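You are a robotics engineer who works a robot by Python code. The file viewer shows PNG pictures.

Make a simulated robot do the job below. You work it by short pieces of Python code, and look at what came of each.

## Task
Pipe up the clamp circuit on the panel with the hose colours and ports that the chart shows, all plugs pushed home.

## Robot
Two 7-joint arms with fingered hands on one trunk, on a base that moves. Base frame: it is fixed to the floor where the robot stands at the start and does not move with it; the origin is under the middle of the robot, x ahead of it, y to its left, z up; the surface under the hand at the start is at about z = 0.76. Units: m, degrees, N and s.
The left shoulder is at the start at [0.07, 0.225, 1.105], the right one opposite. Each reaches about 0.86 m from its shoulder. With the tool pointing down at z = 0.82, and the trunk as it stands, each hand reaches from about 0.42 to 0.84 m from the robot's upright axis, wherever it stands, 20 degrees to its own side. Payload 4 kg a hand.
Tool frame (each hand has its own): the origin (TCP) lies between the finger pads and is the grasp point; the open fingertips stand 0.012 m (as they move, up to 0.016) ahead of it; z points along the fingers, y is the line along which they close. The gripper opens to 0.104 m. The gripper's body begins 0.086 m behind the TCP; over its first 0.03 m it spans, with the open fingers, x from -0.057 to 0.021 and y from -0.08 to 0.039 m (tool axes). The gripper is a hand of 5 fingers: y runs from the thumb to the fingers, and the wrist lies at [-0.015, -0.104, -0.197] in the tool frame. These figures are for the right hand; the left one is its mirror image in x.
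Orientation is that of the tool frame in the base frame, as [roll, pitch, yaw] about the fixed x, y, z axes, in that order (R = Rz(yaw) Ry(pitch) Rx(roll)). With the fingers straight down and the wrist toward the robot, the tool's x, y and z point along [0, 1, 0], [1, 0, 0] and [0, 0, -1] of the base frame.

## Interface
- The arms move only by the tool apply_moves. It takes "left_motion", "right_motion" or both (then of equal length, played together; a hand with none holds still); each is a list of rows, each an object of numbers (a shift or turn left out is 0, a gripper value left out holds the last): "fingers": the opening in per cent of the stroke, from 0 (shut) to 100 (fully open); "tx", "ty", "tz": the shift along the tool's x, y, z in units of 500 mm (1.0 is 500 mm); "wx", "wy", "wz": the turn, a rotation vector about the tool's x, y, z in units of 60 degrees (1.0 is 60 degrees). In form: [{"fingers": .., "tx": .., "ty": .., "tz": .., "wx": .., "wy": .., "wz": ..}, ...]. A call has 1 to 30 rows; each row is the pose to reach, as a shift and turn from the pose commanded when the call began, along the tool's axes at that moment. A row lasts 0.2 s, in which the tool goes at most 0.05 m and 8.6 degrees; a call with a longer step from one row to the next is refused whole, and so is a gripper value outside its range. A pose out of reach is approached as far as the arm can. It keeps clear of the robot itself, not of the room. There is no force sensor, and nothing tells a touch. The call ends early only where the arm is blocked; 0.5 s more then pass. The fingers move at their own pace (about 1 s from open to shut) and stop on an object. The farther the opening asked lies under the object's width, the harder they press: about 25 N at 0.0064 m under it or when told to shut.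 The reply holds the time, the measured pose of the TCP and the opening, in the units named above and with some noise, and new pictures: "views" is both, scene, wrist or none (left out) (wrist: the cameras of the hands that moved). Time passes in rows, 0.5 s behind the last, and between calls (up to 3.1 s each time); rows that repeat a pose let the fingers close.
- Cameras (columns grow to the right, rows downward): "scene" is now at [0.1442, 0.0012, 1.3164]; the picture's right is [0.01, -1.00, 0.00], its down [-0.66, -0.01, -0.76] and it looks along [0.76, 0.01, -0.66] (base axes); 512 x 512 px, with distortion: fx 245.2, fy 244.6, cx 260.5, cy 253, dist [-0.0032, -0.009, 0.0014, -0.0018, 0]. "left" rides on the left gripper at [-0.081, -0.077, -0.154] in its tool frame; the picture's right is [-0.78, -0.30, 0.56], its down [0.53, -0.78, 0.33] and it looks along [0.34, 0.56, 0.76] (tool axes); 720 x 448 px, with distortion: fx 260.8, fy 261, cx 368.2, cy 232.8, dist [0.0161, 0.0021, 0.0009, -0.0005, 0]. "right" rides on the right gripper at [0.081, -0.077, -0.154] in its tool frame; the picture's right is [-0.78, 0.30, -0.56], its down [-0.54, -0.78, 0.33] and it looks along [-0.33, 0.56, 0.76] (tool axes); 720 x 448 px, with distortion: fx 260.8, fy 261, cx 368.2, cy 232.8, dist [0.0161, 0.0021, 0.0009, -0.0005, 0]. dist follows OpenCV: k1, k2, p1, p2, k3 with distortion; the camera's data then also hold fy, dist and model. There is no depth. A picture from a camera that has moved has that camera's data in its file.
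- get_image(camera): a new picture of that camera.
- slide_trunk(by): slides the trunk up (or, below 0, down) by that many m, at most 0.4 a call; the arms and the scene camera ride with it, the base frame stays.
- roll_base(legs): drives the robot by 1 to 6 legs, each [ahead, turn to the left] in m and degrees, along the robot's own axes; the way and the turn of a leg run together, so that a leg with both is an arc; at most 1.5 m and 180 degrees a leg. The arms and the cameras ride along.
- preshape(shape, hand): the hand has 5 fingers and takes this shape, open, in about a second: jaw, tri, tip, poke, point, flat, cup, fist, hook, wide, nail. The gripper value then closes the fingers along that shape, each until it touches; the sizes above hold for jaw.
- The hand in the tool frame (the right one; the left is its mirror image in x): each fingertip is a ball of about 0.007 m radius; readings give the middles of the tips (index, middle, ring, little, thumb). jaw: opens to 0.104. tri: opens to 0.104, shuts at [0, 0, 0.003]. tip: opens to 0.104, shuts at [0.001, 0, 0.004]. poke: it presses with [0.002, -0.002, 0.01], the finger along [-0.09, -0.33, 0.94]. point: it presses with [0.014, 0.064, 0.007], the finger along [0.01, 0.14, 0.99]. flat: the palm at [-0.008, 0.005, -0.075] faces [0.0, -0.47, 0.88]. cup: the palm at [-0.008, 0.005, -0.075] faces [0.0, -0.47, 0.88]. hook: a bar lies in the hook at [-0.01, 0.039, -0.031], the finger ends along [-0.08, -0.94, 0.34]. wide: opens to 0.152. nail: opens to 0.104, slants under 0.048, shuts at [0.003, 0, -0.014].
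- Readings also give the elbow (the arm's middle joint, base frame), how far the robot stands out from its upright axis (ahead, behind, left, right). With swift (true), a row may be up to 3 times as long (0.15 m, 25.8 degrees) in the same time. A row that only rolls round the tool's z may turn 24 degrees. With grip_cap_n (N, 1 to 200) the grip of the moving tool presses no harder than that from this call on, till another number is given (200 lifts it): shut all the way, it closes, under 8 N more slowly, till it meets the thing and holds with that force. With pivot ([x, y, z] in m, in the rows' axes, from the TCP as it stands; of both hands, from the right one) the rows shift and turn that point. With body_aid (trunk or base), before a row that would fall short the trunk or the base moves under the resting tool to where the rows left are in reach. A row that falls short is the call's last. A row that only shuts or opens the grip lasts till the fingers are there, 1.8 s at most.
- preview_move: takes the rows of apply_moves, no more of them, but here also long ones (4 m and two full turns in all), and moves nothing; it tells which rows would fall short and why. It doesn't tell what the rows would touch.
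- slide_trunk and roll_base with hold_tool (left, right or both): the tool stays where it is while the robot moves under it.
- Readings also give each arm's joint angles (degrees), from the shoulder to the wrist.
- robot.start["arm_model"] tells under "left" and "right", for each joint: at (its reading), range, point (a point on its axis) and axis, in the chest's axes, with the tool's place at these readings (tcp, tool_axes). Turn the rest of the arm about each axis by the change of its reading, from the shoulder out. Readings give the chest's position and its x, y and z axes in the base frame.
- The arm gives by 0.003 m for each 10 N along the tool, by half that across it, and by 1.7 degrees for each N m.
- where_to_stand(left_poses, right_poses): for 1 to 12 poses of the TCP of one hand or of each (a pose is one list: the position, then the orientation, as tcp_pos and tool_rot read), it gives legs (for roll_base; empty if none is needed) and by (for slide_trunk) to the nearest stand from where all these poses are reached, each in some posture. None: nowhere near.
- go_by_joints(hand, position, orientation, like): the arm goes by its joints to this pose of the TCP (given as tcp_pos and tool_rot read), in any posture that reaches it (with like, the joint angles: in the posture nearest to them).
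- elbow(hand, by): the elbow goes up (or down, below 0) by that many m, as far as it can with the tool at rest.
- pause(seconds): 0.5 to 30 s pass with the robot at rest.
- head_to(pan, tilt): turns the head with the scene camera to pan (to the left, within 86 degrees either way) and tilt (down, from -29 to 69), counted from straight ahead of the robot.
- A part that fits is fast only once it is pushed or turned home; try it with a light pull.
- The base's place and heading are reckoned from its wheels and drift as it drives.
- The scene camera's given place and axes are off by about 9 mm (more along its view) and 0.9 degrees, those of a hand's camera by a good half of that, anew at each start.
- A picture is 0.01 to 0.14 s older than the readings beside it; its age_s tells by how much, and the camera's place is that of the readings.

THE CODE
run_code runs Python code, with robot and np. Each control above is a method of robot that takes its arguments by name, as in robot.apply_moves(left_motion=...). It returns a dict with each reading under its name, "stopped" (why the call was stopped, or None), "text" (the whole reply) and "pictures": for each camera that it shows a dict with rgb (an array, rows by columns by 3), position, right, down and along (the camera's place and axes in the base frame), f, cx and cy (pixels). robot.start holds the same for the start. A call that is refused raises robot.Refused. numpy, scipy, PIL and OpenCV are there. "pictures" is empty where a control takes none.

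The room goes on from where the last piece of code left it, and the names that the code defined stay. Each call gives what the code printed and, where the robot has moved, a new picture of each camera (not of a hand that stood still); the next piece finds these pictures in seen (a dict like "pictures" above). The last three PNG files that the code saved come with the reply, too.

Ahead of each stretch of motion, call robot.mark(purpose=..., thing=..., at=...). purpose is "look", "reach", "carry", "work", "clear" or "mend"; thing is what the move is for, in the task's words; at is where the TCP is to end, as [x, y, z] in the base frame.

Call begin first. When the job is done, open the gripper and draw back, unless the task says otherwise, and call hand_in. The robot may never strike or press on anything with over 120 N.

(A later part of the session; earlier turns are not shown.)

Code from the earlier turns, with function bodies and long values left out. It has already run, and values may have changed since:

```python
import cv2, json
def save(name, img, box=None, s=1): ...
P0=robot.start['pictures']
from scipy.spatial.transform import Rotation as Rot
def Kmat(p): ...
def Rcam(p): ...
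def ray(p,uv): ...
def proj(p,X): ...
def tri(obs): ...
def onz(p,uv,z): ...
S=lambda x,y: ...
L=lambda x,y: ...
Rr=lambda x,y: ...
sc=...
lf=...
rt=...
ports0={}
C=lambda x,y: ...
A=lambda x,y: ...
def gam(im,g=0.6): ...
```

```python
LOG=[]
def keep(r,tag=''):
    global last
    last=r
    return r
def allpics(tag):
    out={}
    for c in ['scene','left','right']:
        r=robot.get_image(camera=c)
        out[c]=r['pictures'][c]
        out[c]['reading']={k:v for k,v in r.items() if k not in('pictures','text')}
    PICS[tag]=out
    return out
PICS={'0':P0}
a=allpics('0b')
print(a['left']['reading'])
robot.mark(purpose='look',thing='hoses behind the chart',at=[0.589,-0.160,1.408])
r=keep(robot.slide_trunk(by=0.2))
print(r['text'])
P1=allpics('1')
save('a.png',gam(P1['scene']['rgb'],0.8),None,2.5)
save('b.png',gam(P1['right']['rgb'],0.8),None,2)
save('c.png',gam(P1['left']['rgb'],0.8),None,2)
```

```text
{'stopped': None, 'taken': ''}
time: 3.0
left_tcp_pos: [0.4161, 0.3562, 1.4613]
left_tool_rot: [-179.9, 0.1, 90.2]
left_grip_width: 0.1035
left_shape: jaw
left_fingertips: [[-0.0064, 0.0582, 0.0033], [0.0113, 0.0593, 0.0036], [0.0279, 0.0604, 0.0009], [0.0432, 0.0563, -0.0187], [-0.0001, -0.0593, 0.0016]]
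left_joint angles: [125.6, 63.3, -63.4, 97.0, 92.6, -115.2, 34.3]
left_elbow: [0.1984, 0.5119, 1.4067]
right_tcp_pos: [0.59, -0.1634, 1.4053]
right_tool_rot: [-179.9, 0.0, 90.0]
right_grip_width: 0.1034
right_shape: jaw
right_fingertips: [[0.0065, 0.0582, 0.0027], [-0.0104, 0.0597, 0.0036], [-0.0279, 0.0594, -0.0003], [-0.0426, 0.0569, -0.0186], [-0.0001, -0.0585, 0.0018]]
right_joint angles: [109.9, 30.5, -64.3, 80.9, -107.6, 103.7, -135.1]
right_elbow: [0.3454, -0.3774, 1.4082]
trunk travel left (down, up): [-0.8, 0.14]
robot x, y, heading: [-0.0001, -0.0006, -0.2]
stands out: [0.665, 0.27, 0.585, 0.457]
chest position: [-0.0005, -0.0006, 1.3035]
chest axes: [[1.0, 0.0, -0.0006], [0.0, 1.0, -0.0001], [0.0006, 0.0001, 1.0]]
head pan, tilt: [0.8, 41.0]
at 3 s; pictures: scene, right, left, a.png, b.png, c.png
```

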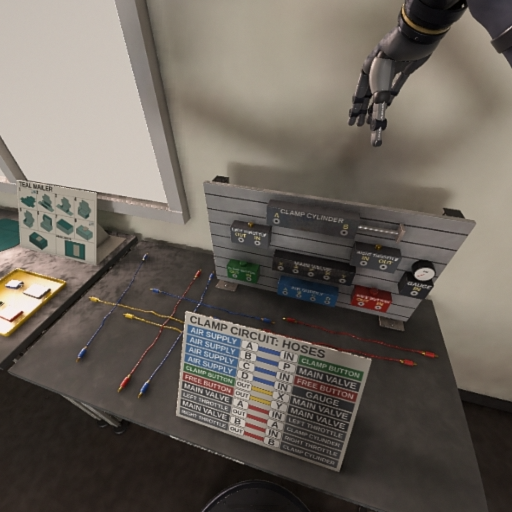

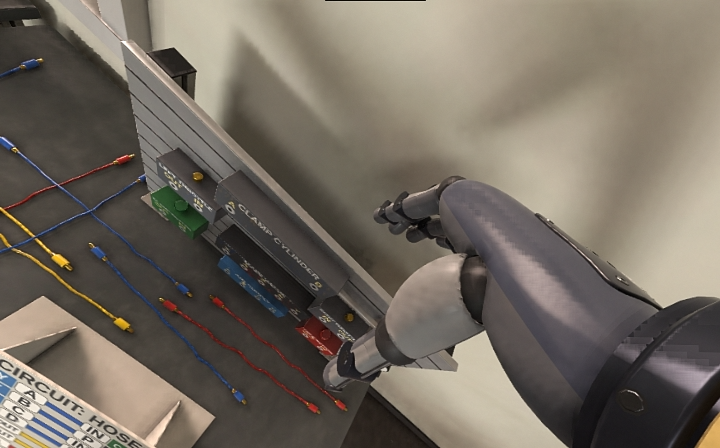

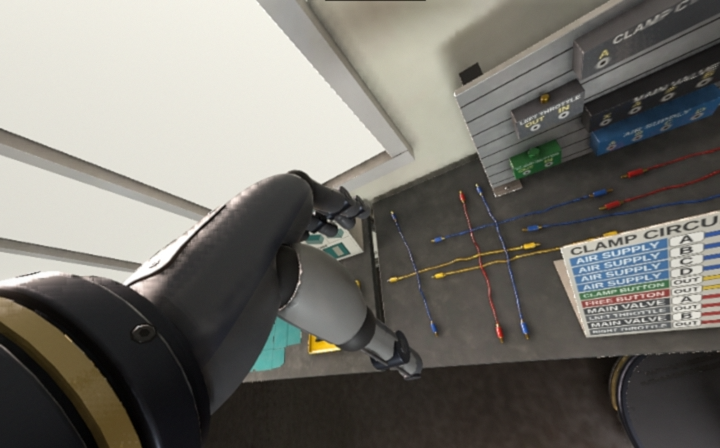

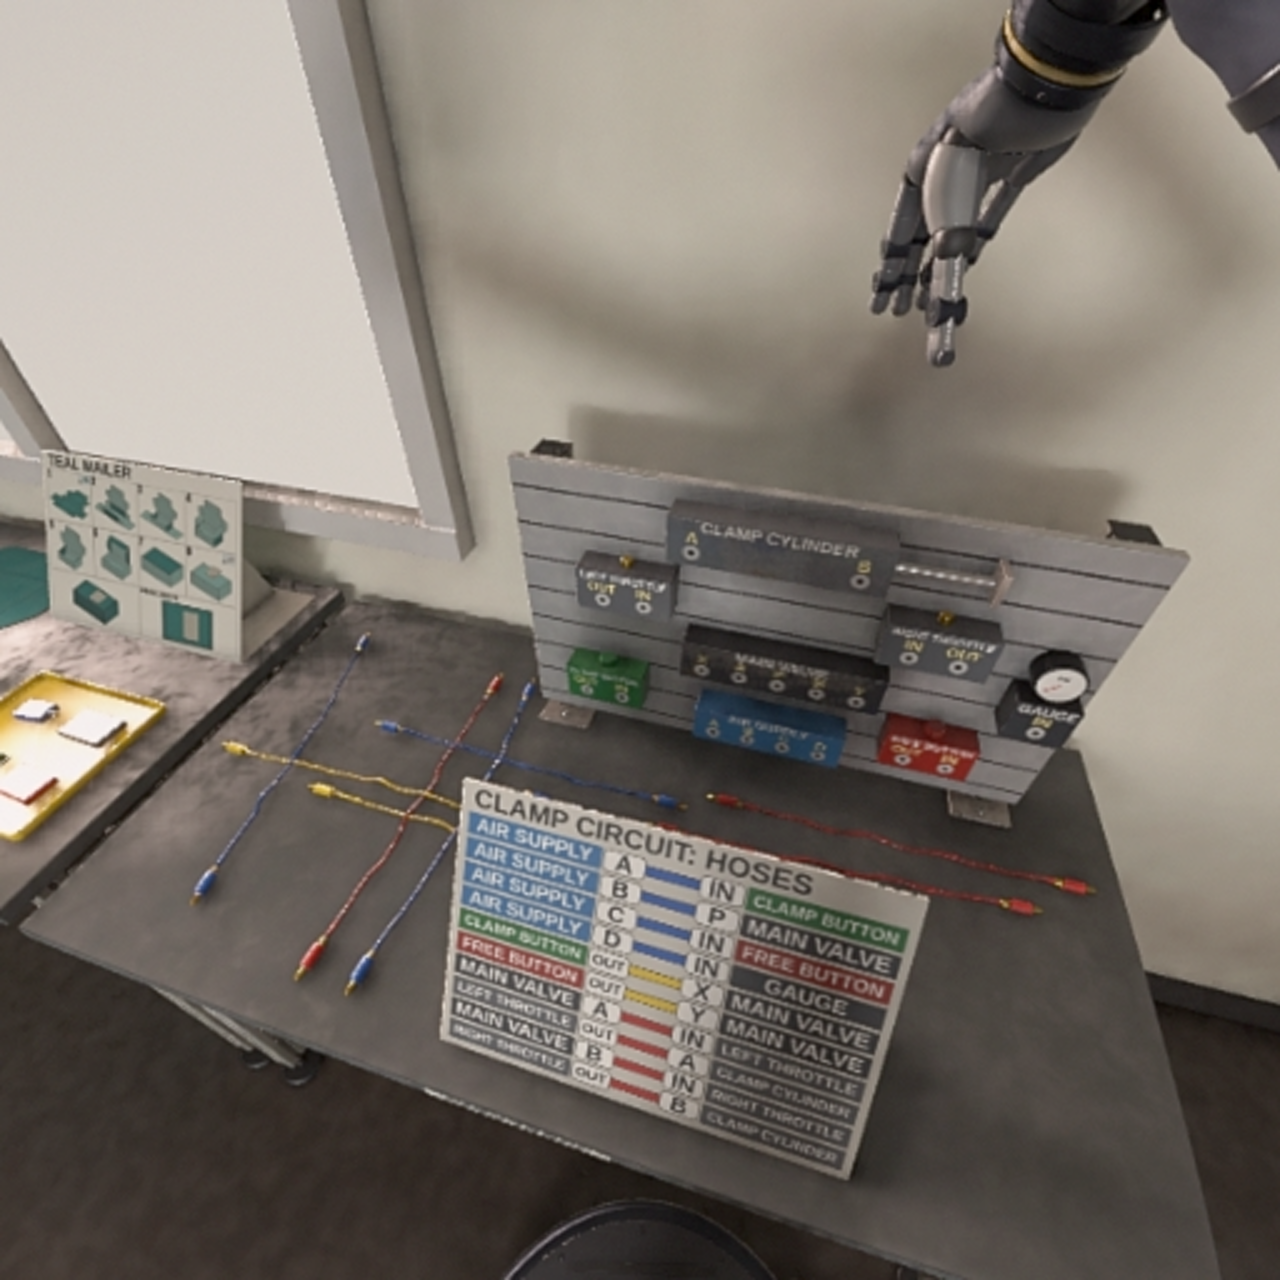

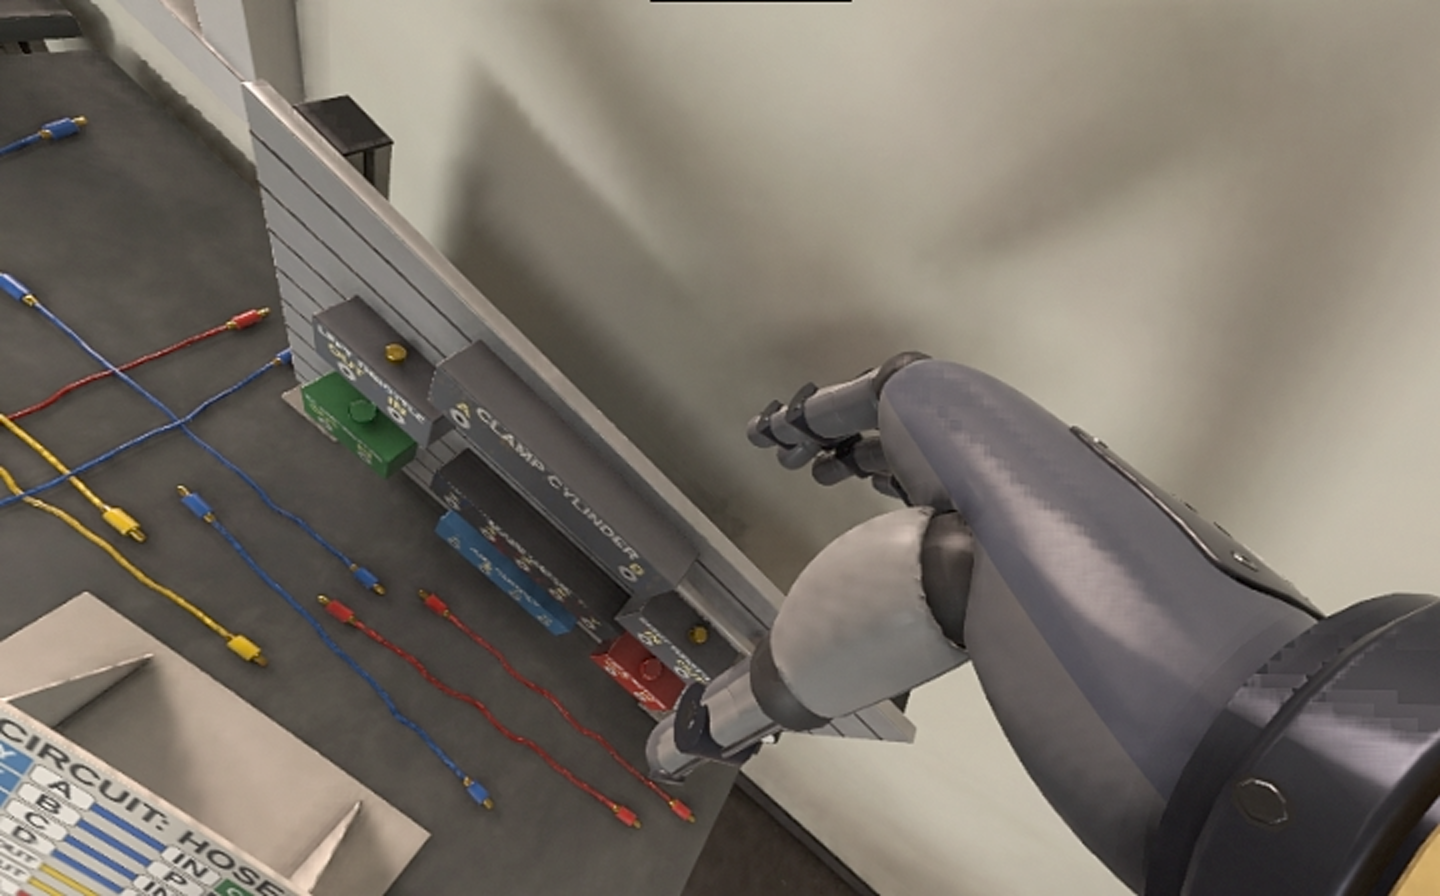

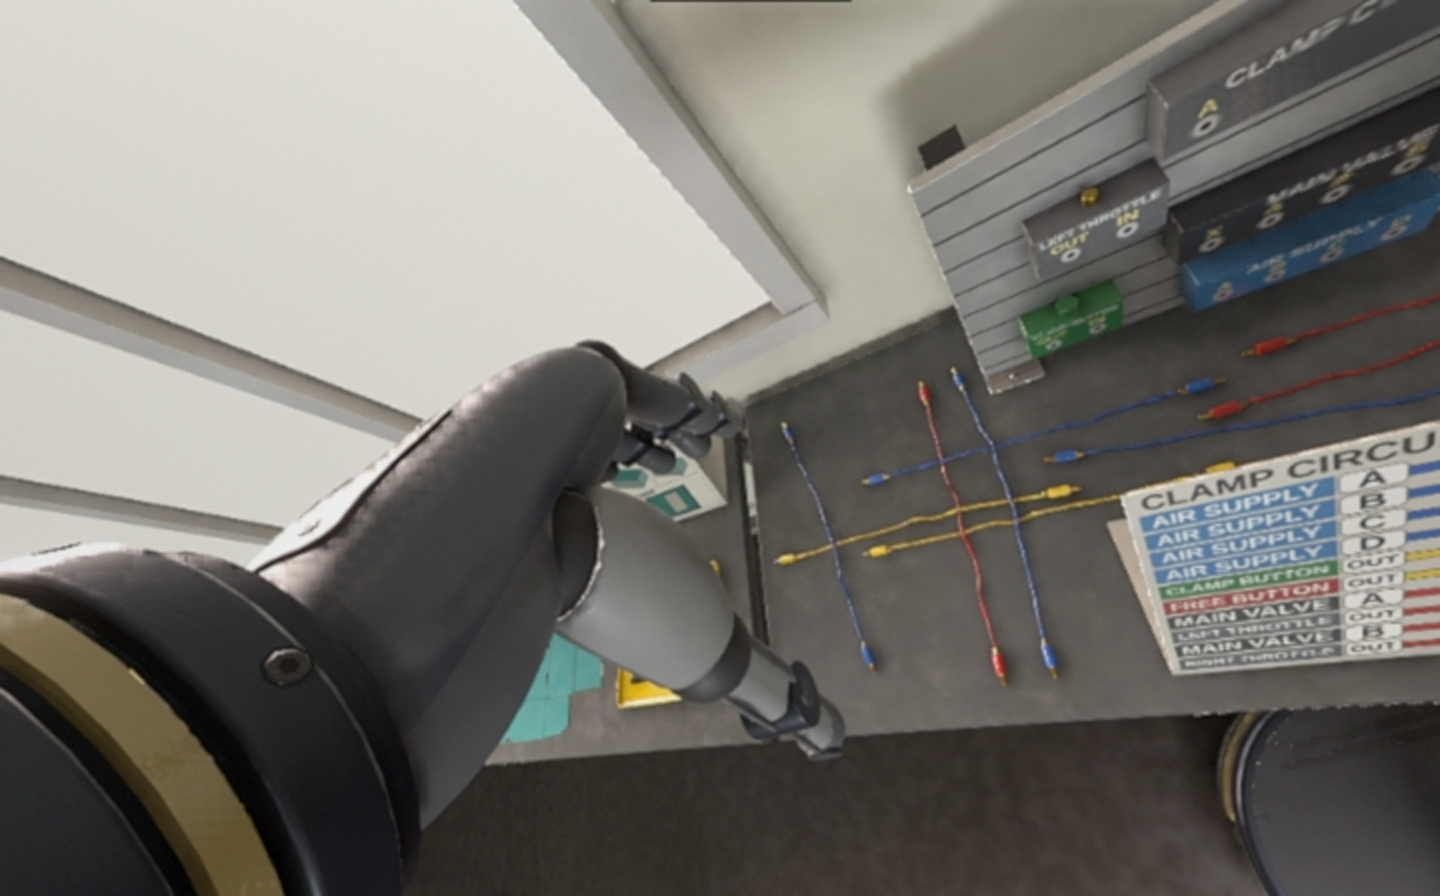

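```python
robot.mark(purpose='look',thing='fourth red hose',at=[0.59,-0.163,1.405])
r=keep(robot.head_to(pan=-55,tilt=45)); PICS['hr']={'scene':r['pictures']['scene']}
save('a.png',gam(r['pictures']['scene']['rgb'],0.8),None,2)
print(r['head pan, tilt'])
```

```text
[-54.9, 44.9]
at 5 s; pictures: scene, a.png
```

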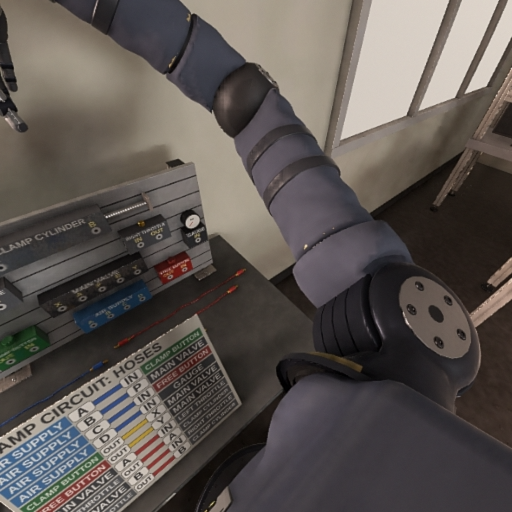

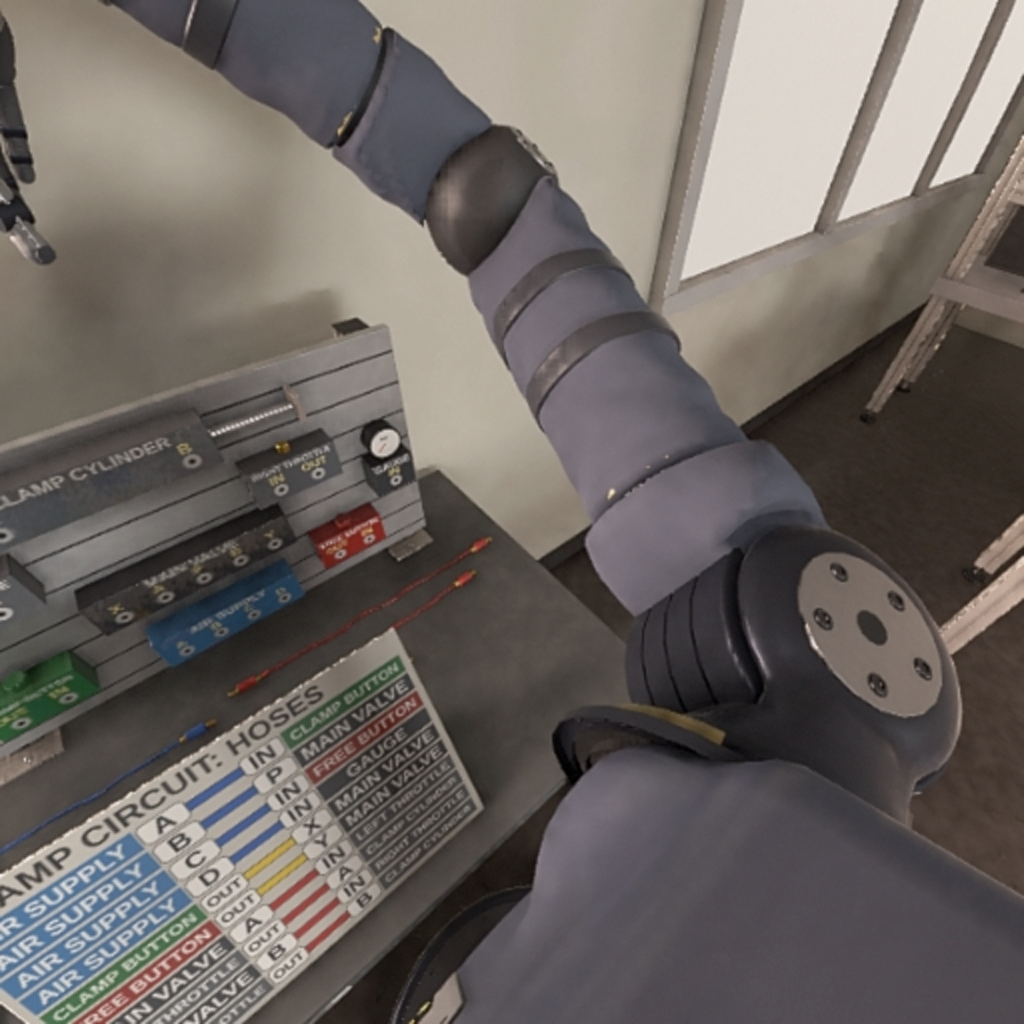

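```python
r=keep(robot.head_to(pan=45,tilt=45)); PICS['hl']={'scene':r['pictures']['scene']}
save('a.png',gam(r['pictures']['scene']['rgb'],0.8),None,2.5)
print(r['head pan, tilt'])
```

```text
[44.9, 44.9]
at 7 s; pictures: scene, a.png
```

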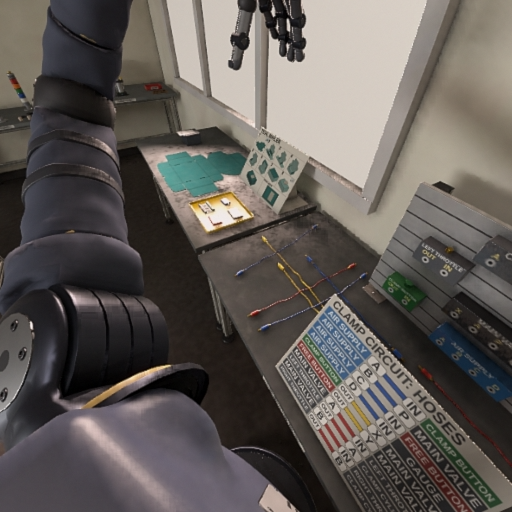

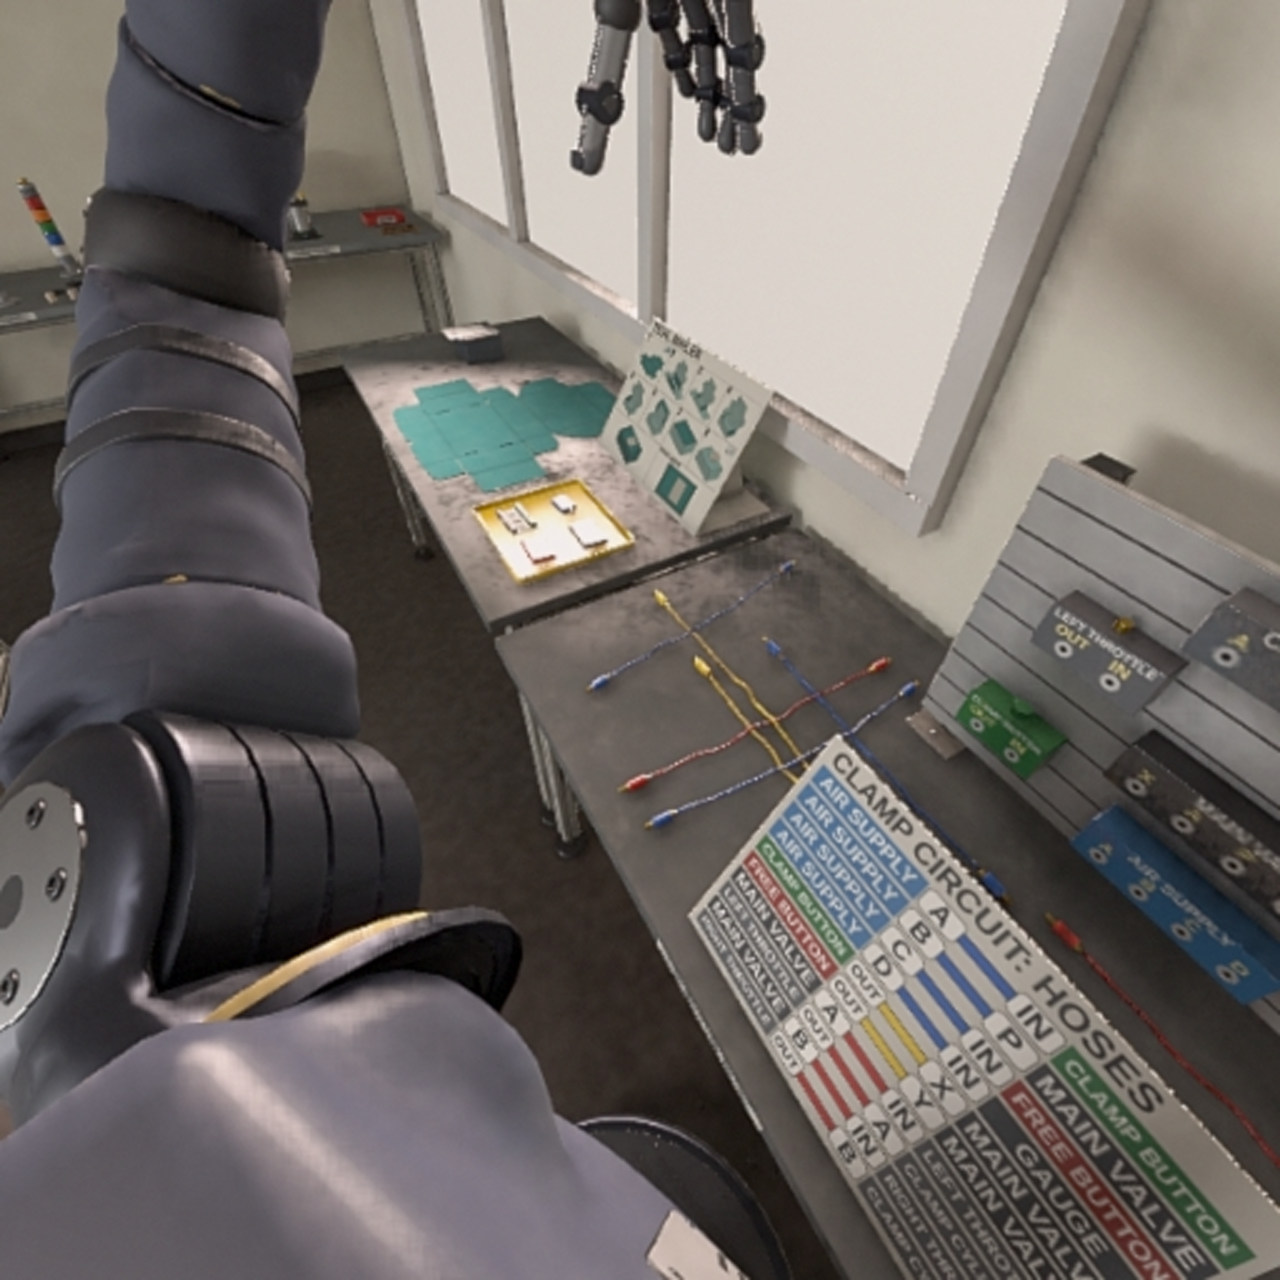

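```python
robot.mark(purpose='reach',thing='hose plugs',at=[0.416,0.356,1.461])
r=keep(robot.preshape(shape='tip',hand='left'))
r=keep(robot.preshape(shape='tip',hand='right'))
robot.mark(purpose='look',thing='hands and panel',at=[0.416,0.356,1.461])
r=keep(robot.head_to(pan=14,tilt=15))
print(r['text'])
P2=allpics('2')
save('a.png',gam(P2['scene']['rgb'],0.7),(0,100,512,340),3.5)
save('b.png',gam(P2['right']['rgb'],0.7),(240,130,620,448),3)
for t in ['0','0b','1','2']:
    for c in ['left','right','scene']: print(t,c,PICS[t][c]['position'],PICS[t][c]['along'])
```

```text
time: 10.0
left_tcp_pos: [0.4172, 0.3556, 1.4626]
left_tool_rot: [180.0, 0.1, 90.1]
left_grip_width: 0.1015
left_shape: tip
left_fingertips: [[0.0001, 0.0557, 0.0026], [0.009, -0.0038, -0.0472], [0.0257, -0.0063, -0.0557], [0.0365, -0.0084, -0.0611], [0.0, -0.0607, 0.002]]
left_joint angles: [125.7, 63.2, -63.4, 96.9, 92.6, -115.3, 34.2]
left_elbow: [0.1989, 0.5109, 1.4086]
right_tcp_pos: [0.5896, -0.1609, 1.4066]
right_tool_rot: [180.0, 0.0, 90.0]
right_grip_width: 0.0978
right_shape: tip
right_fingertips: [[0.0008, 0.058, 0.0021], [-0.0091, -0.0042, -0.047], [-0.025, -0.0072, -0.055], [-0.0358, -0.0091, -0.0607], [0.0005, -0.0598, 0.0023]]
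right_joint angles: [110.1, 30.4, -64.3, 80.7, -107.6, 103.8, -135.2]
right_elbow: [0.3432, -0.3776, 1.4131]
trunk travel left (down, up): [-0.8, 0.14]
robot x, y, heading: [-0.0001, -0.0006, -0.2]
stands out: [0.656, 0.27, 0.585, 0.456]
chest position: [-0.0006, 0.0005, 1.3042]
chest axes: [[1.0, 0.0, -0.0002], [0.0, 1.0, -0.0001], [0.0002, 0.0001, 1.0]]
head pan, tilt: [13.9, 15.0]
0 left [0.3392 0.2726 1.4167] [ 0.556   0.3333 -0.7614]
0 right [ 0.5096 -0.0801  1.3592] [ 0.5557 -0.3337 -0.7615]
0 scene [0.1442 0.0012 1.3164] [ 0.7551  0.01   -0.6556]
0b left [0.3392 0.2726 1.4167] [ 0.556   0.3333 -0.7614]
0b right [ 0.5096 -0.0801  1.3592] [ 0.5557 -0.3337 -0.7615]
0b scene [0.1442 0.0012 1.3164] [ 0.7551  0.01   -0.6556]
1 left [0.3392 0.2741 1.6178] [ 0.5547  0.3336 -0.7623]
1 right [ 0.5112 -0.0813  1.5584] [ 0.5544 -0.3347 -0.762 ]
1 scene [0.1449 0.0013 1.5154] [ 0.7548  0.0099 -0.6559]
2 left [0.3397 0.274  1.6181] [ 0.555   0.3338 -0.762 ]
2 right [ 0.5109 -0.0802  1.5613] [ 0.5567 -0.334  -0.7606]
2 scene [0.1529 0.0255 1.5616] [ 0.9376  0.2325 -0.2585]
at 10 s; pictures: scene, right, a.png, b.png
```

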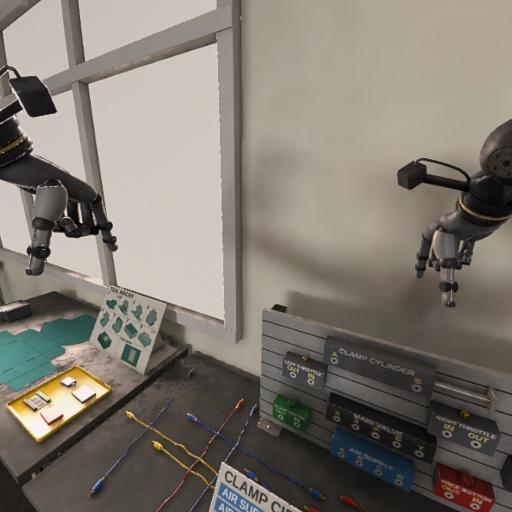

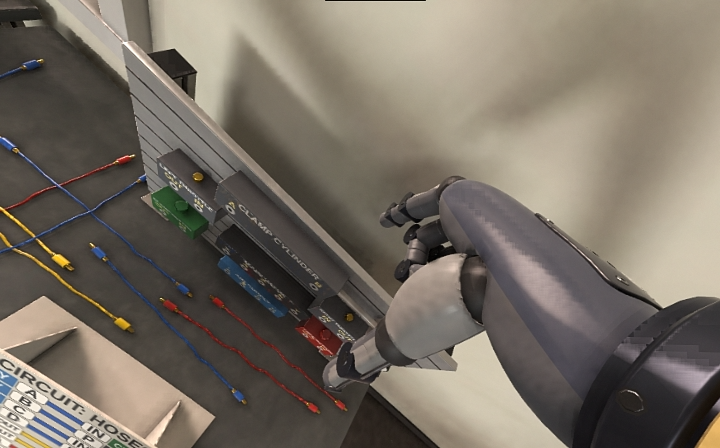

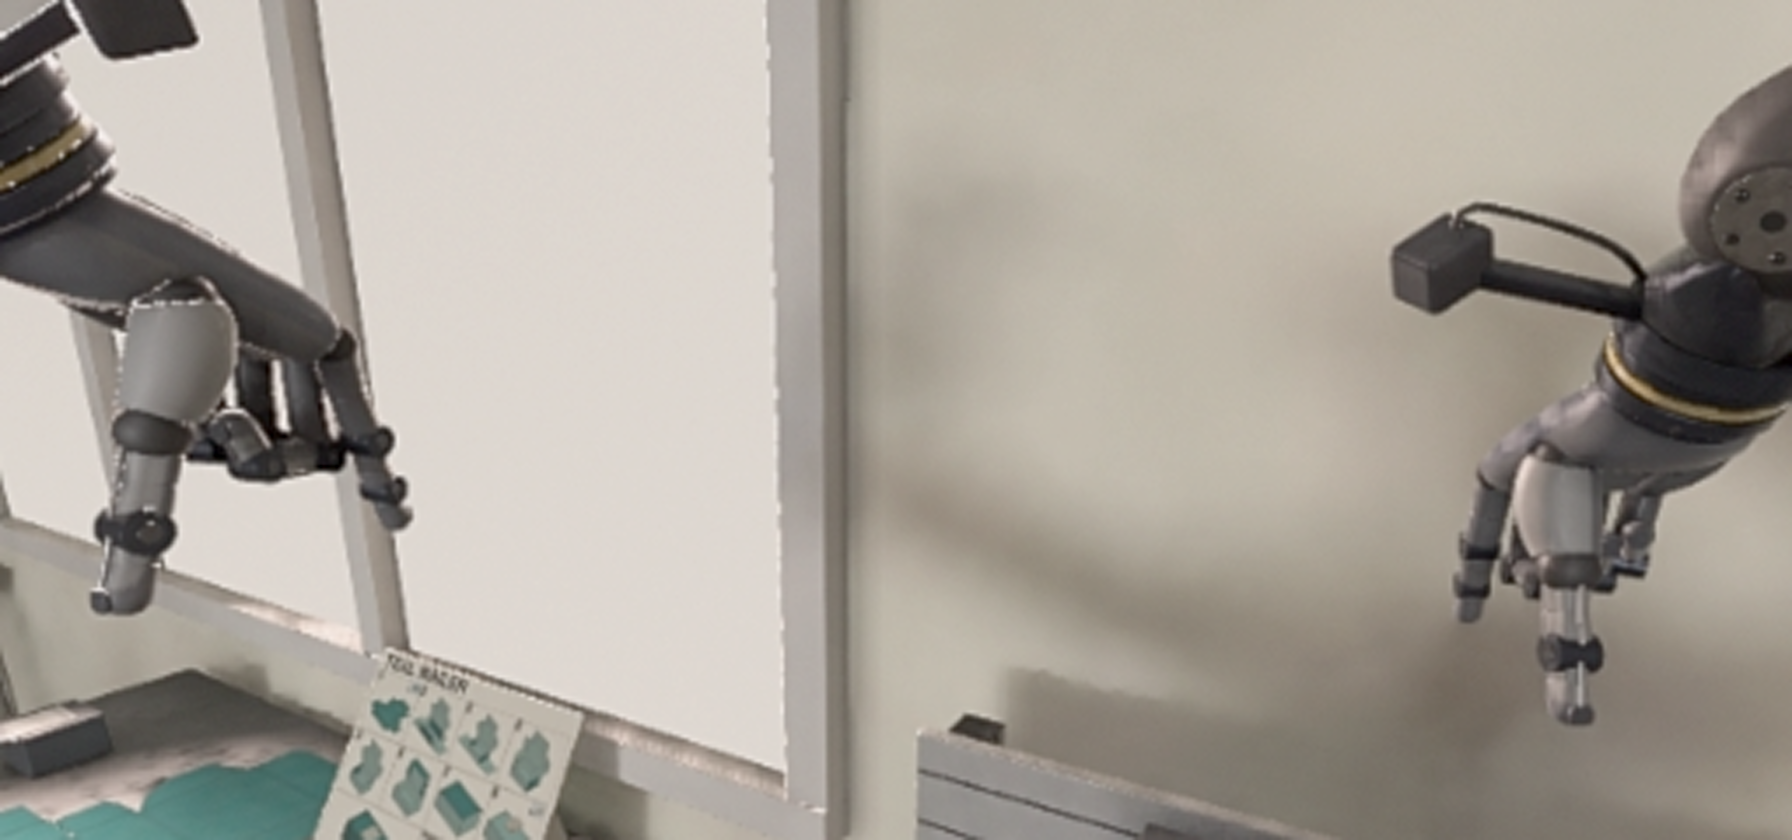

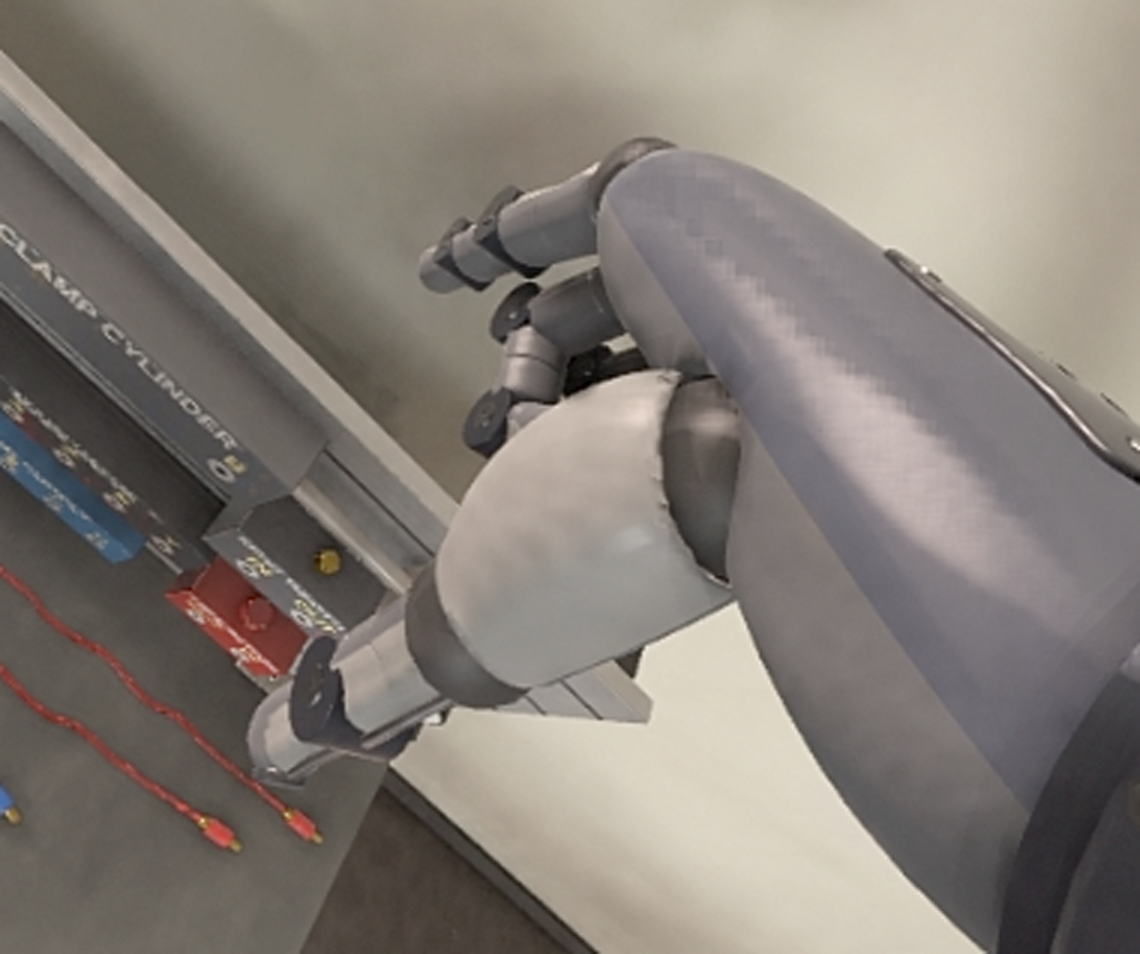

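```python
import time,os
print(os.cpu_count())
AM=robot.start['arm_model']
def rodr(a,th):
    K=np.array([[0,-a[2],a[1]],[a[2],0,-a[0]],[-a[1],a[0],0]]);return np.eye(3)+np.sin(th)*K+(1-np.cos(th))*K@K
class Arm:
    def __init__(s,h):
        m=AM[h];s.h=h;s.q0=np.array(m['at']);s.rng=np.array(m['range']);s.pt=np.array(m['point']);s.ax=np.array(m['axis']);s.ax/=np.linalg.norm(s.ax,axis=1)[:,None]
        s.tcp=np.array(m['tcp']);s.R0=Rot.from_matrix(np.array(m['tool_axes']).T).as_matrix()
    def fk(s,q,full=False):
        R=np.eye(3);t=np.zeros(3);P=[];A=[]
        for i in range(7):
            P.append(R@s.pt[i]+t);A.append(R@s.ax[i])
            Ri=rodr(s.ax[i],np.radians(q[i]-s.q0[i]));t=t+R@(s.pt[i]-Ri@s.pt[i]);R=R@Ri
        if full: return R@s.tcp+t,R@s.R0,np.array(P),np.array(A)
        return R@s.tcp+t,R@s.R0
ARM={h:Arm(h) for h in('left','right')}
def chest(r): return np.array(r['chest position']),Rot.from_matrix(np.array(r['chest axes']).T).as_matrix()
def eul(e): return Rot.from_euler('xyz',e,degrees=True).as_matrix()
def toeul(R): return Rot.from_matrix(R).as_euler('xyz',degrees=True)
for rr in (robot.start,last):
    c,Rc=chest(rr)
    for h in ARM:
        p,R,P,A=ARM[h].fk(rr[h+'_joint angles'],True)
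        print(h,Rc@p+c,rr[h+'_tcp_pos'],toeul(Rc@R),np.linalg.norm(P[3]-P[1]),np.linalg.norm(P[5]-P[3]))
for h in ARM:
    p,R,P,A=ARM[h].fk(np.zeros(7),True);print(h,p,'\n',R,'\n',P,'\n',A)
pv=robot.preview_move(left_motion=[{'tz':0.8,'ty':0.3},{'tz':1.3,'ty':0.4,'wz':1.0}])
print(pv)
```

```text
2
left [0.4177 0.355  1.2615] [0.4173, 0.3543, 1.262] [-179.9554    0.0817   90.1655] 0.33060957149679304 0.3106792249360099
right [ 0.5892 -0.1623  1.2057] [0.5888, -0.1601, 1.2079] [-179.9524   -0.0295   89.9702] 0.3305744714952222 0.3106156638141728
left [0.416  0.3563 1.4632] [0.4172, 0.3556, 1.4626] [179.9676   0.0275  90.0571] 0.33060957149679326 0.3106792249360099
right [ 0.5876 -0.1613  1.4075] [0.5896, -0.1609, 1.4066] [179.9933   0.0785  90.0271] 0.3305744714952223 0.31061566381417294
left [ 0.0347  0.21   -0.8603] 
 [[ 0.0001  0.7987 -0.6017]
 [ 1.      0.      0.0001]
 [ 0.0001 -0.6017 -0.7987]] 
 [[ 0.0698  0.1549  0.0001]
 [ 0.0698  0.2249  0.0001]
 [ 0.0699  0.2249 -0.0989]
 [ 0.0899  0.2249 -0.3299]
 [ 0.0699  0.2249 -0.4291]
 [ 0.0699  0.225  -0.6399]
 [ 0.0699  0.225  -0.6949]] 
 [[ 0.     -1.     -0.0001]
 [ 1.     -0.      0.0002]
 [-0.0003 -0.0001  1.    ]
 [-0.     -1.     -0.0001]
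 [-0.0002 -0.0001  1.    ]
 [-0.0001 -1.     -0.0001]
 [-0.0002 -0.0002  1.    ]]
right [ 0.0346 -0.2101 -0.8602] 
 [[-0.0002  0.7988 -0.6016]
 [ 1.      0.0003  0.    ]
 [ 0.0002 -0.6016 -0.7988]] 
 [[ 0.0698 -0.1551  0.0001]
 [ 0.0698 -0.2251  0.0001]
 [ 0.0698 -0.2251 -0.0989]
 [ 0.0898 -0.2251 -0.3299]
 [ 0.0699 -0.2251 -0.429 ]
 [ 0.0699 -0.225  -0.6398]
 [ 0.0698 -0.225  -0.6948]] 
 [[ 0.     -1.     -0.0001]
 [-1.      0.     -0.0002]
 [ 0.0002  0.0001 -1.    ]
 [ 0.0001 -1.     -0.0002]
 [ 0.0002  0.0002 -1.    ]
 [ 0.0001 -1.     -0.0002]
 [ 0.0002  0.0002 -1.    ]]
{'stopped': None, 'text': 'every row is in reach\nleft fingertips at the last pose, as now bent (base frame): [[0.645, 0.306, 0.81], [0.623, 0.363, 0.86], [0.635, 0.373, 0.868], [0.644, 0.381, 0.874], [0.587, 0.407, 0.811]]', 'every row is in reach': '', 'left fingertips at the last pose, as now bent (base frame)': [[0.645, 0.306, 0.81], [0.623, 0.363, 0.86], [0.635, 0.373, 0.868], [0.644, 0.381, 0.874], [0.587, 0.407, 0.811]], 'pictures': {}}
at 12 s; pictures: scene
```

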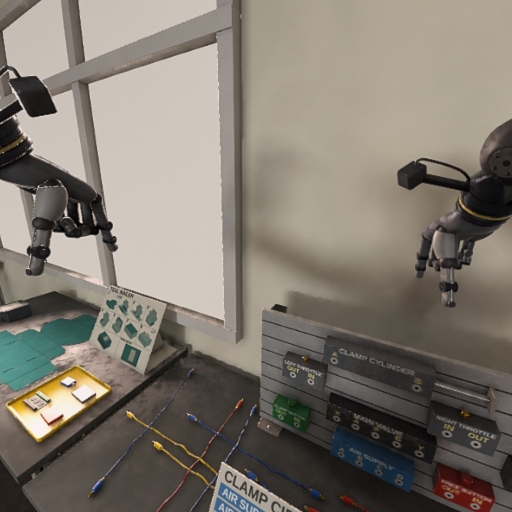

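```python
X=np.array([ports0[k] for k in['LO','LI','X','MA','GO','GI','SA','SB','SC','CA','CB','RI','GA','FO','Y','SD']])
A_=np.c_[X[:,1],np.ones(len(X))];co=np.linalg.lstsq(A_,X[:,0],rcond=None)[0]
yaw=-np.arctan(co[0]);print(np.degrees(yaw),X[:,0]-A_@co)
def Rz(a): return Rot.from_euler('z',a).as_matrix()
PR=Rz(yaw);PO=np.array([co[0]*-0.0555+co[1],-0.0555,0.0])   # panel frame: x into panel, y left, z up
def p2b(v): return np.asarray(v)@PR.T+PO
def b2p(v): return (np.asarray(v)-PO)@PR
def warp(p,O,eu,ev,w,h,res):
    u,v=np.meshgrid(np.arange(int(w/res))*res,np.arange(int(h/res))*res)
    Xs=O+u[...,None]*eu+v[...,None]*ev
    uv=fproj(p,Xs.reshape(-1,3)).reshape(*u.shape,2).astype(np.float32)
    return cv2.remap(np.ascontiguousarray(p['rgb']),uv[...,0],uv[...,1],cv2.INTER_CUBIC)
def fproj(p,X):
    Xc=(np.atleast_2d(X)-p['position'])@Rcam(p);z=np.maximum(Xc[:,2],1e-3);x=Xc[:,0]/z;y=Xc[:,1]/z
    k1,k2,p1,p2,k3=p['dist'];r2=np.minimum(x*x+y*y,4.5);f=1+k1*r2+k2*r2*r2
    return np.c_[p['f']*(x*f+2*p1*x*y+p2*(r2+2*x*x))+p['cx'],p['fy']*(y*f+p1*(r2+2*y*y)+2*p2*x*y)+p['cy']]
ims=[warp(p,p2b([0,0.25,1.25]),-PR[:,1],np.array([0,0,-1.]),0.72,0.45,0.0006) for p in(P0['scene'],P0['right'])]
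save('a.png',gam(np.vstack(ims),0.8))
for k,v in ports0.items(): print(k,b2p(v))
```

```text
-12.564447736871601 [ 0.0011 -0.0004 -0.0014 -0.003   0.0018  0.0009 -0.0019 -0.0022 -0.0037  0.0007  0.0037  0.0022 -0.0009 -0.0002  0.0018  0.0014]
CA [0.0006 0.0224 1.148 ]
CB [ 0.0036 -0.155   1.1401]
LO [0.0011 0.1243 1.0637]
LI [-0.0004  0.0742  1.0628]
RI [ 0.0021 -0.2282  1.049 ]
X [-0.0014 -0.0003  0.9787]
MA [-0.0029 -0.0469  0.9774]
P [ 0.0016 -0.0928  0.9714]
MB [ 0.0018 -0.1408  0.9687]
Y [ 0.0017 -0.1884  0.9665]
GO [0.0018 0.1538 0.9014]
GI [0.0008 0.1043 0.9001]
SA [-0.0019 -0.0224  0.8672]
SB [-0.0021 -0.0696  0.8648]
SC [-0.0036 -0.1163  0.8641]
SD [ 0.0014 -0.1632  0.8555]
FO [-0.0002 -0.2658  0.8813]
GA [-0.0009 -0.3909  0.9701]
at 12 s; pictures: a.png
```

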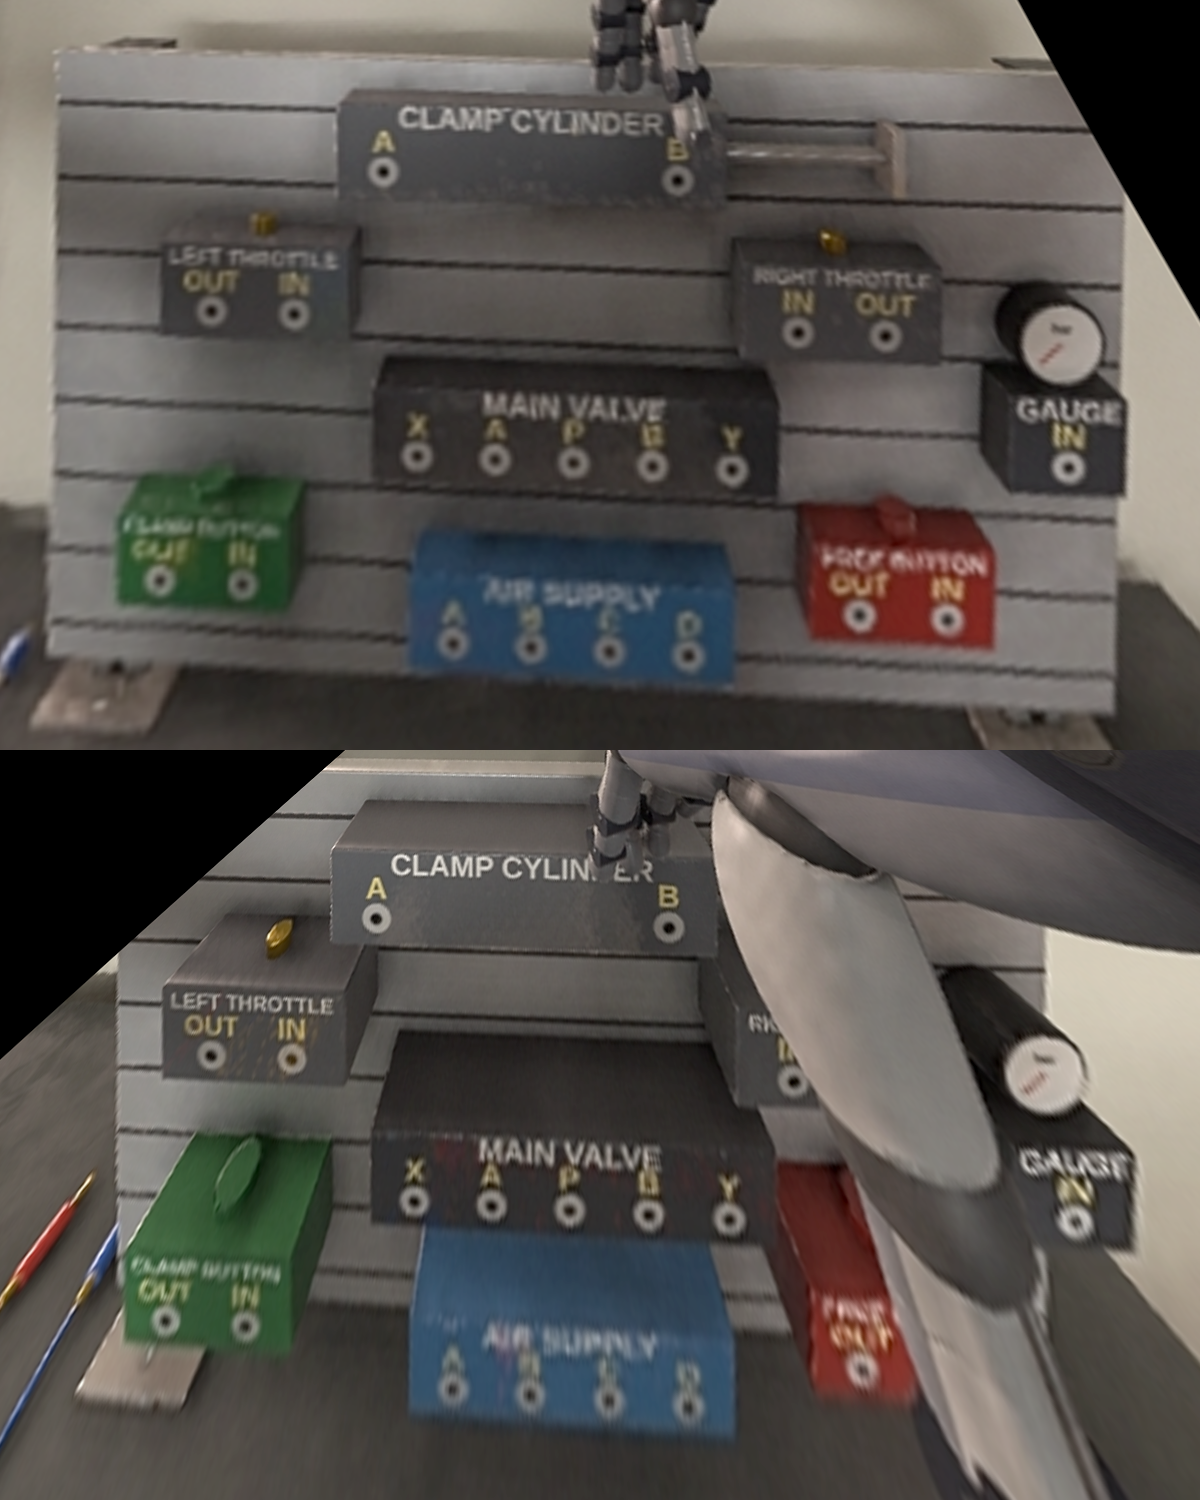

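```python
from scipy import ndimage as ndi
PN=['CA','CB','LO','LI','RI','RO','X','MA','P','MB','Y','GO','GI','SA','SB','SC','SD','FO','FI','GA']
def lum(p):
    if '_lum' not in p: p['_lum']=((np.asarray(p['rgb'],float)/255.)**2.2)@np.array([.33,.34,.33])
    return p['_lum']
def find_ring(p,Xc,Rp,uv0=None,search=4,blur=0.7,ro=0.009,ri=0.0035):
    # matched filter for a port ring; returns uv, score
    c=fproj(p,Xc)[0]
    if uv0 is None: uv0=c
    e=0.005
    J=np.c_[(fproj(p,Xc+e*Rp[:,1])[0]-fproj(p,Xc-e*Rp[:,1])[0]),(fproj(p,Xc+e*Rp[:,2])[0]-fproj(p,Xc-e*Rp[:,2])[0])]/(2*e)
    Ji=np.linalg.inv(J);rad=int(np.ceil(np.linalg.norm(J,2)*ro*1.3+2));ss=4
    g=np.arange(-rad*ss,rad*ss+1)/ss;gu,gv=np.meshgrid(g,g)
    a=Ji[0,0]*gu+Ji[0,1]*gv;b=Ji[1,0]*gu+Ji[1,1]*gv;rr=np.hypot(a,b)
    T=ndi.gaussian_filter(((rr<ro)&(rr>ri))*1.0-0.15*(rr<=ri),blur*ss)
    M=ndi.binary_dilation(rr<ro,iterations=int(1.2*ss))&(b<ro*1.12)
    H,W=p['rgb'].shape[:2]
    if not(rad+search<uv0[0]<W-rad-search-1 and rad+search<uv0[1]<H-rad-search-1): return None,0
    g2=np.arange(-(rad+search)*ss,(rad+search)*ss+1)/ss;U,V=np.meshgrid(g2+uv0[0],g2+uv0[1])
    I=cv2.remap((lum(p)**0.7).astype(np.float32),U.astype(np.float32),V.astype(np.float32),cv2.INTER_CUBIC)
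    C=cv2.matchTemplate(I,T.astype(np.float32),cv2.TM_CCOEFF_NORMED,mask=M.astype(np.float32));C=np.nan_to_num(C,nan=0,posinf=0,neginf=0)
    j,i=np.unravel_index(np.argmax(C),C.shape)
    if not(0<i<C.shape[1]-1 and 0<j<C.shape[0]-1): return None,0
    di=0.5*(C[j,i-1]-C[j,i+1])/(C[j,i-1]-2*C[j,i]+C[j,i+1]);dj=0.5*(C[j-1,i]-C[j+1,i])/(C[j-1,i]-2*C[j,i]+C[j+1,i])
    return np.array(uv0)+np.array([i+di,j+dj])/ss-search,float(C[j,i])
def onplane(p,uv,O,n):
    o,d=ray(p,uv);return o+d*((O-o)@n)/(d@n)
Pest={k:onplane(P0['scene'],sc[k],PO,PR[:,0]) for k in PN}
VIEWS=[]
for t in ['0','1','hr','hl','2']:
    for c in PICS[t]:
        p=PICS[t][c];det={}
        if t=='2' and c!='scene': continue
        for k in PN:
            uv,s=find_ring(p,Pest[k] if c=='scene' or k not in ports0 else ports0[k],PR,search=5 if c=='scene' else 4)
            if uv is not None and s>0.7: det[k]=(uv,s)
        VIEWS.append(dict(tag=t,cam=c,p=p,det=det))
        print(t,c,{k:round(v[1],2) for k,v in det.items()})
```

```text
0 scene {'CA': 0.96, 'CB': 0.95, 'LO': 0.97, 'LI': 0.95, 'RI': 0.93, 'RO': 0.93, 'X': 0.97, 'MA': 0.95, 'P': 0.97, 'MB': 0.96, 'Y': 0.95, 'GO': 0.94, 'GI': 0.97, 'SA': 0.81, 'SB': 0.84, 'SC': 0.85, 'SD': 0.83, 'FO': 0.91, 'FI': 0.89, 'GA': 0.97}
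0 right {'CA': 0.95, 'CB': 0.9, 'LO': 0.94, 'LI': 0.94, 'X': 0.94, 'MA': 0.93, 'P': 0.91, 'MB': 0.92, 'Y': 0.9, 'GO': 0.92, 'GI': 0.93, 'SA': 0.79, 'SB': 0.75, 'SC': 0.78, 'SD': 0.71, 'FO': 0.85, 'GA': 0.89}
0 left {'LO': 0.97, 'LI': 0.97, 'X': 0.97, 'GO': 0.97, 'GI': 0.97, 'SA': 0.87, 'SB': 0.86}
1 scene {'CA': 0.92, 'CB': 0.94, 'LO': 0.93, 'LI': 0.92, 'RI': 0.94, 'RO': 0.88, 'X': 0.94, 'MA': 0.93, 'P': 0.96, 'MB': 0.95, 'Y': 0.9, 'GO': 0.96, 'GI': 0.88, 'SA': 0.72, 'SB': 0.81, 'SC': 0.74, 'SD': 0.82, 'FO': 0.86, 'FI': 0.92, 'GA': 0.94}
1 left {'CA': 0.94, 'LO': 0.94, 'LI': 0.94, 'X': 0.94, 'MA': 0.95, 'GO': 0.93, 'GI': 0.94, 'SA': 0.82, 'SB': 0.89, 'SC': 0.81}
1 right {'CA': 0.9, 'CB': 0.81, 'LO': 0.88, 'LI': 0.89, 'RI': 0.86, 'RO': 0.8, 'X': 0.86, 'MA': 0.89, 'P': 0.92, 'MB': 0.89, 'Y': 0.87, 'GO': 0.9, 'GI': 0.91, 'SA': 0.81, 'SC': 0.88, 'SD': 0.77, 'FO': 0.9, 'FI': 0.87}
hr scene {'CB': 0.95, 'RI': 0.95, 'RO': 0.89, 'Y': 0.93, 'SD': 0.76, 'FO': 0.92, 'FI': 0.84, 'GA': 0.9}
hl scene {'CA': 0.95, 'LO': 0.95, 'LI': 0.95, 'X': 0.95, 'MA': 0.96, 'P': 0.95, 'GO': 0.96, 'GI': 0.96, 'SA': 0.86, 'SB': 0.82, 'SC': 0.84, 'SD': 0.83}
2 scene {'CA': 0.93, 'LO': 0.95, 'LI': 0.94, 'X': 0.95, 'MA': 0.95, 'P': 0.95, 'MB': 0.95, 'Y': 0.94, 'GO': 0.98, 'GI': 0.95, 'SA': 0.9, 'SB': 0.86, 'SC': 0.84, 'SD': 0.85}
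at 12 s; pictures: none, as the robot has not moved
```

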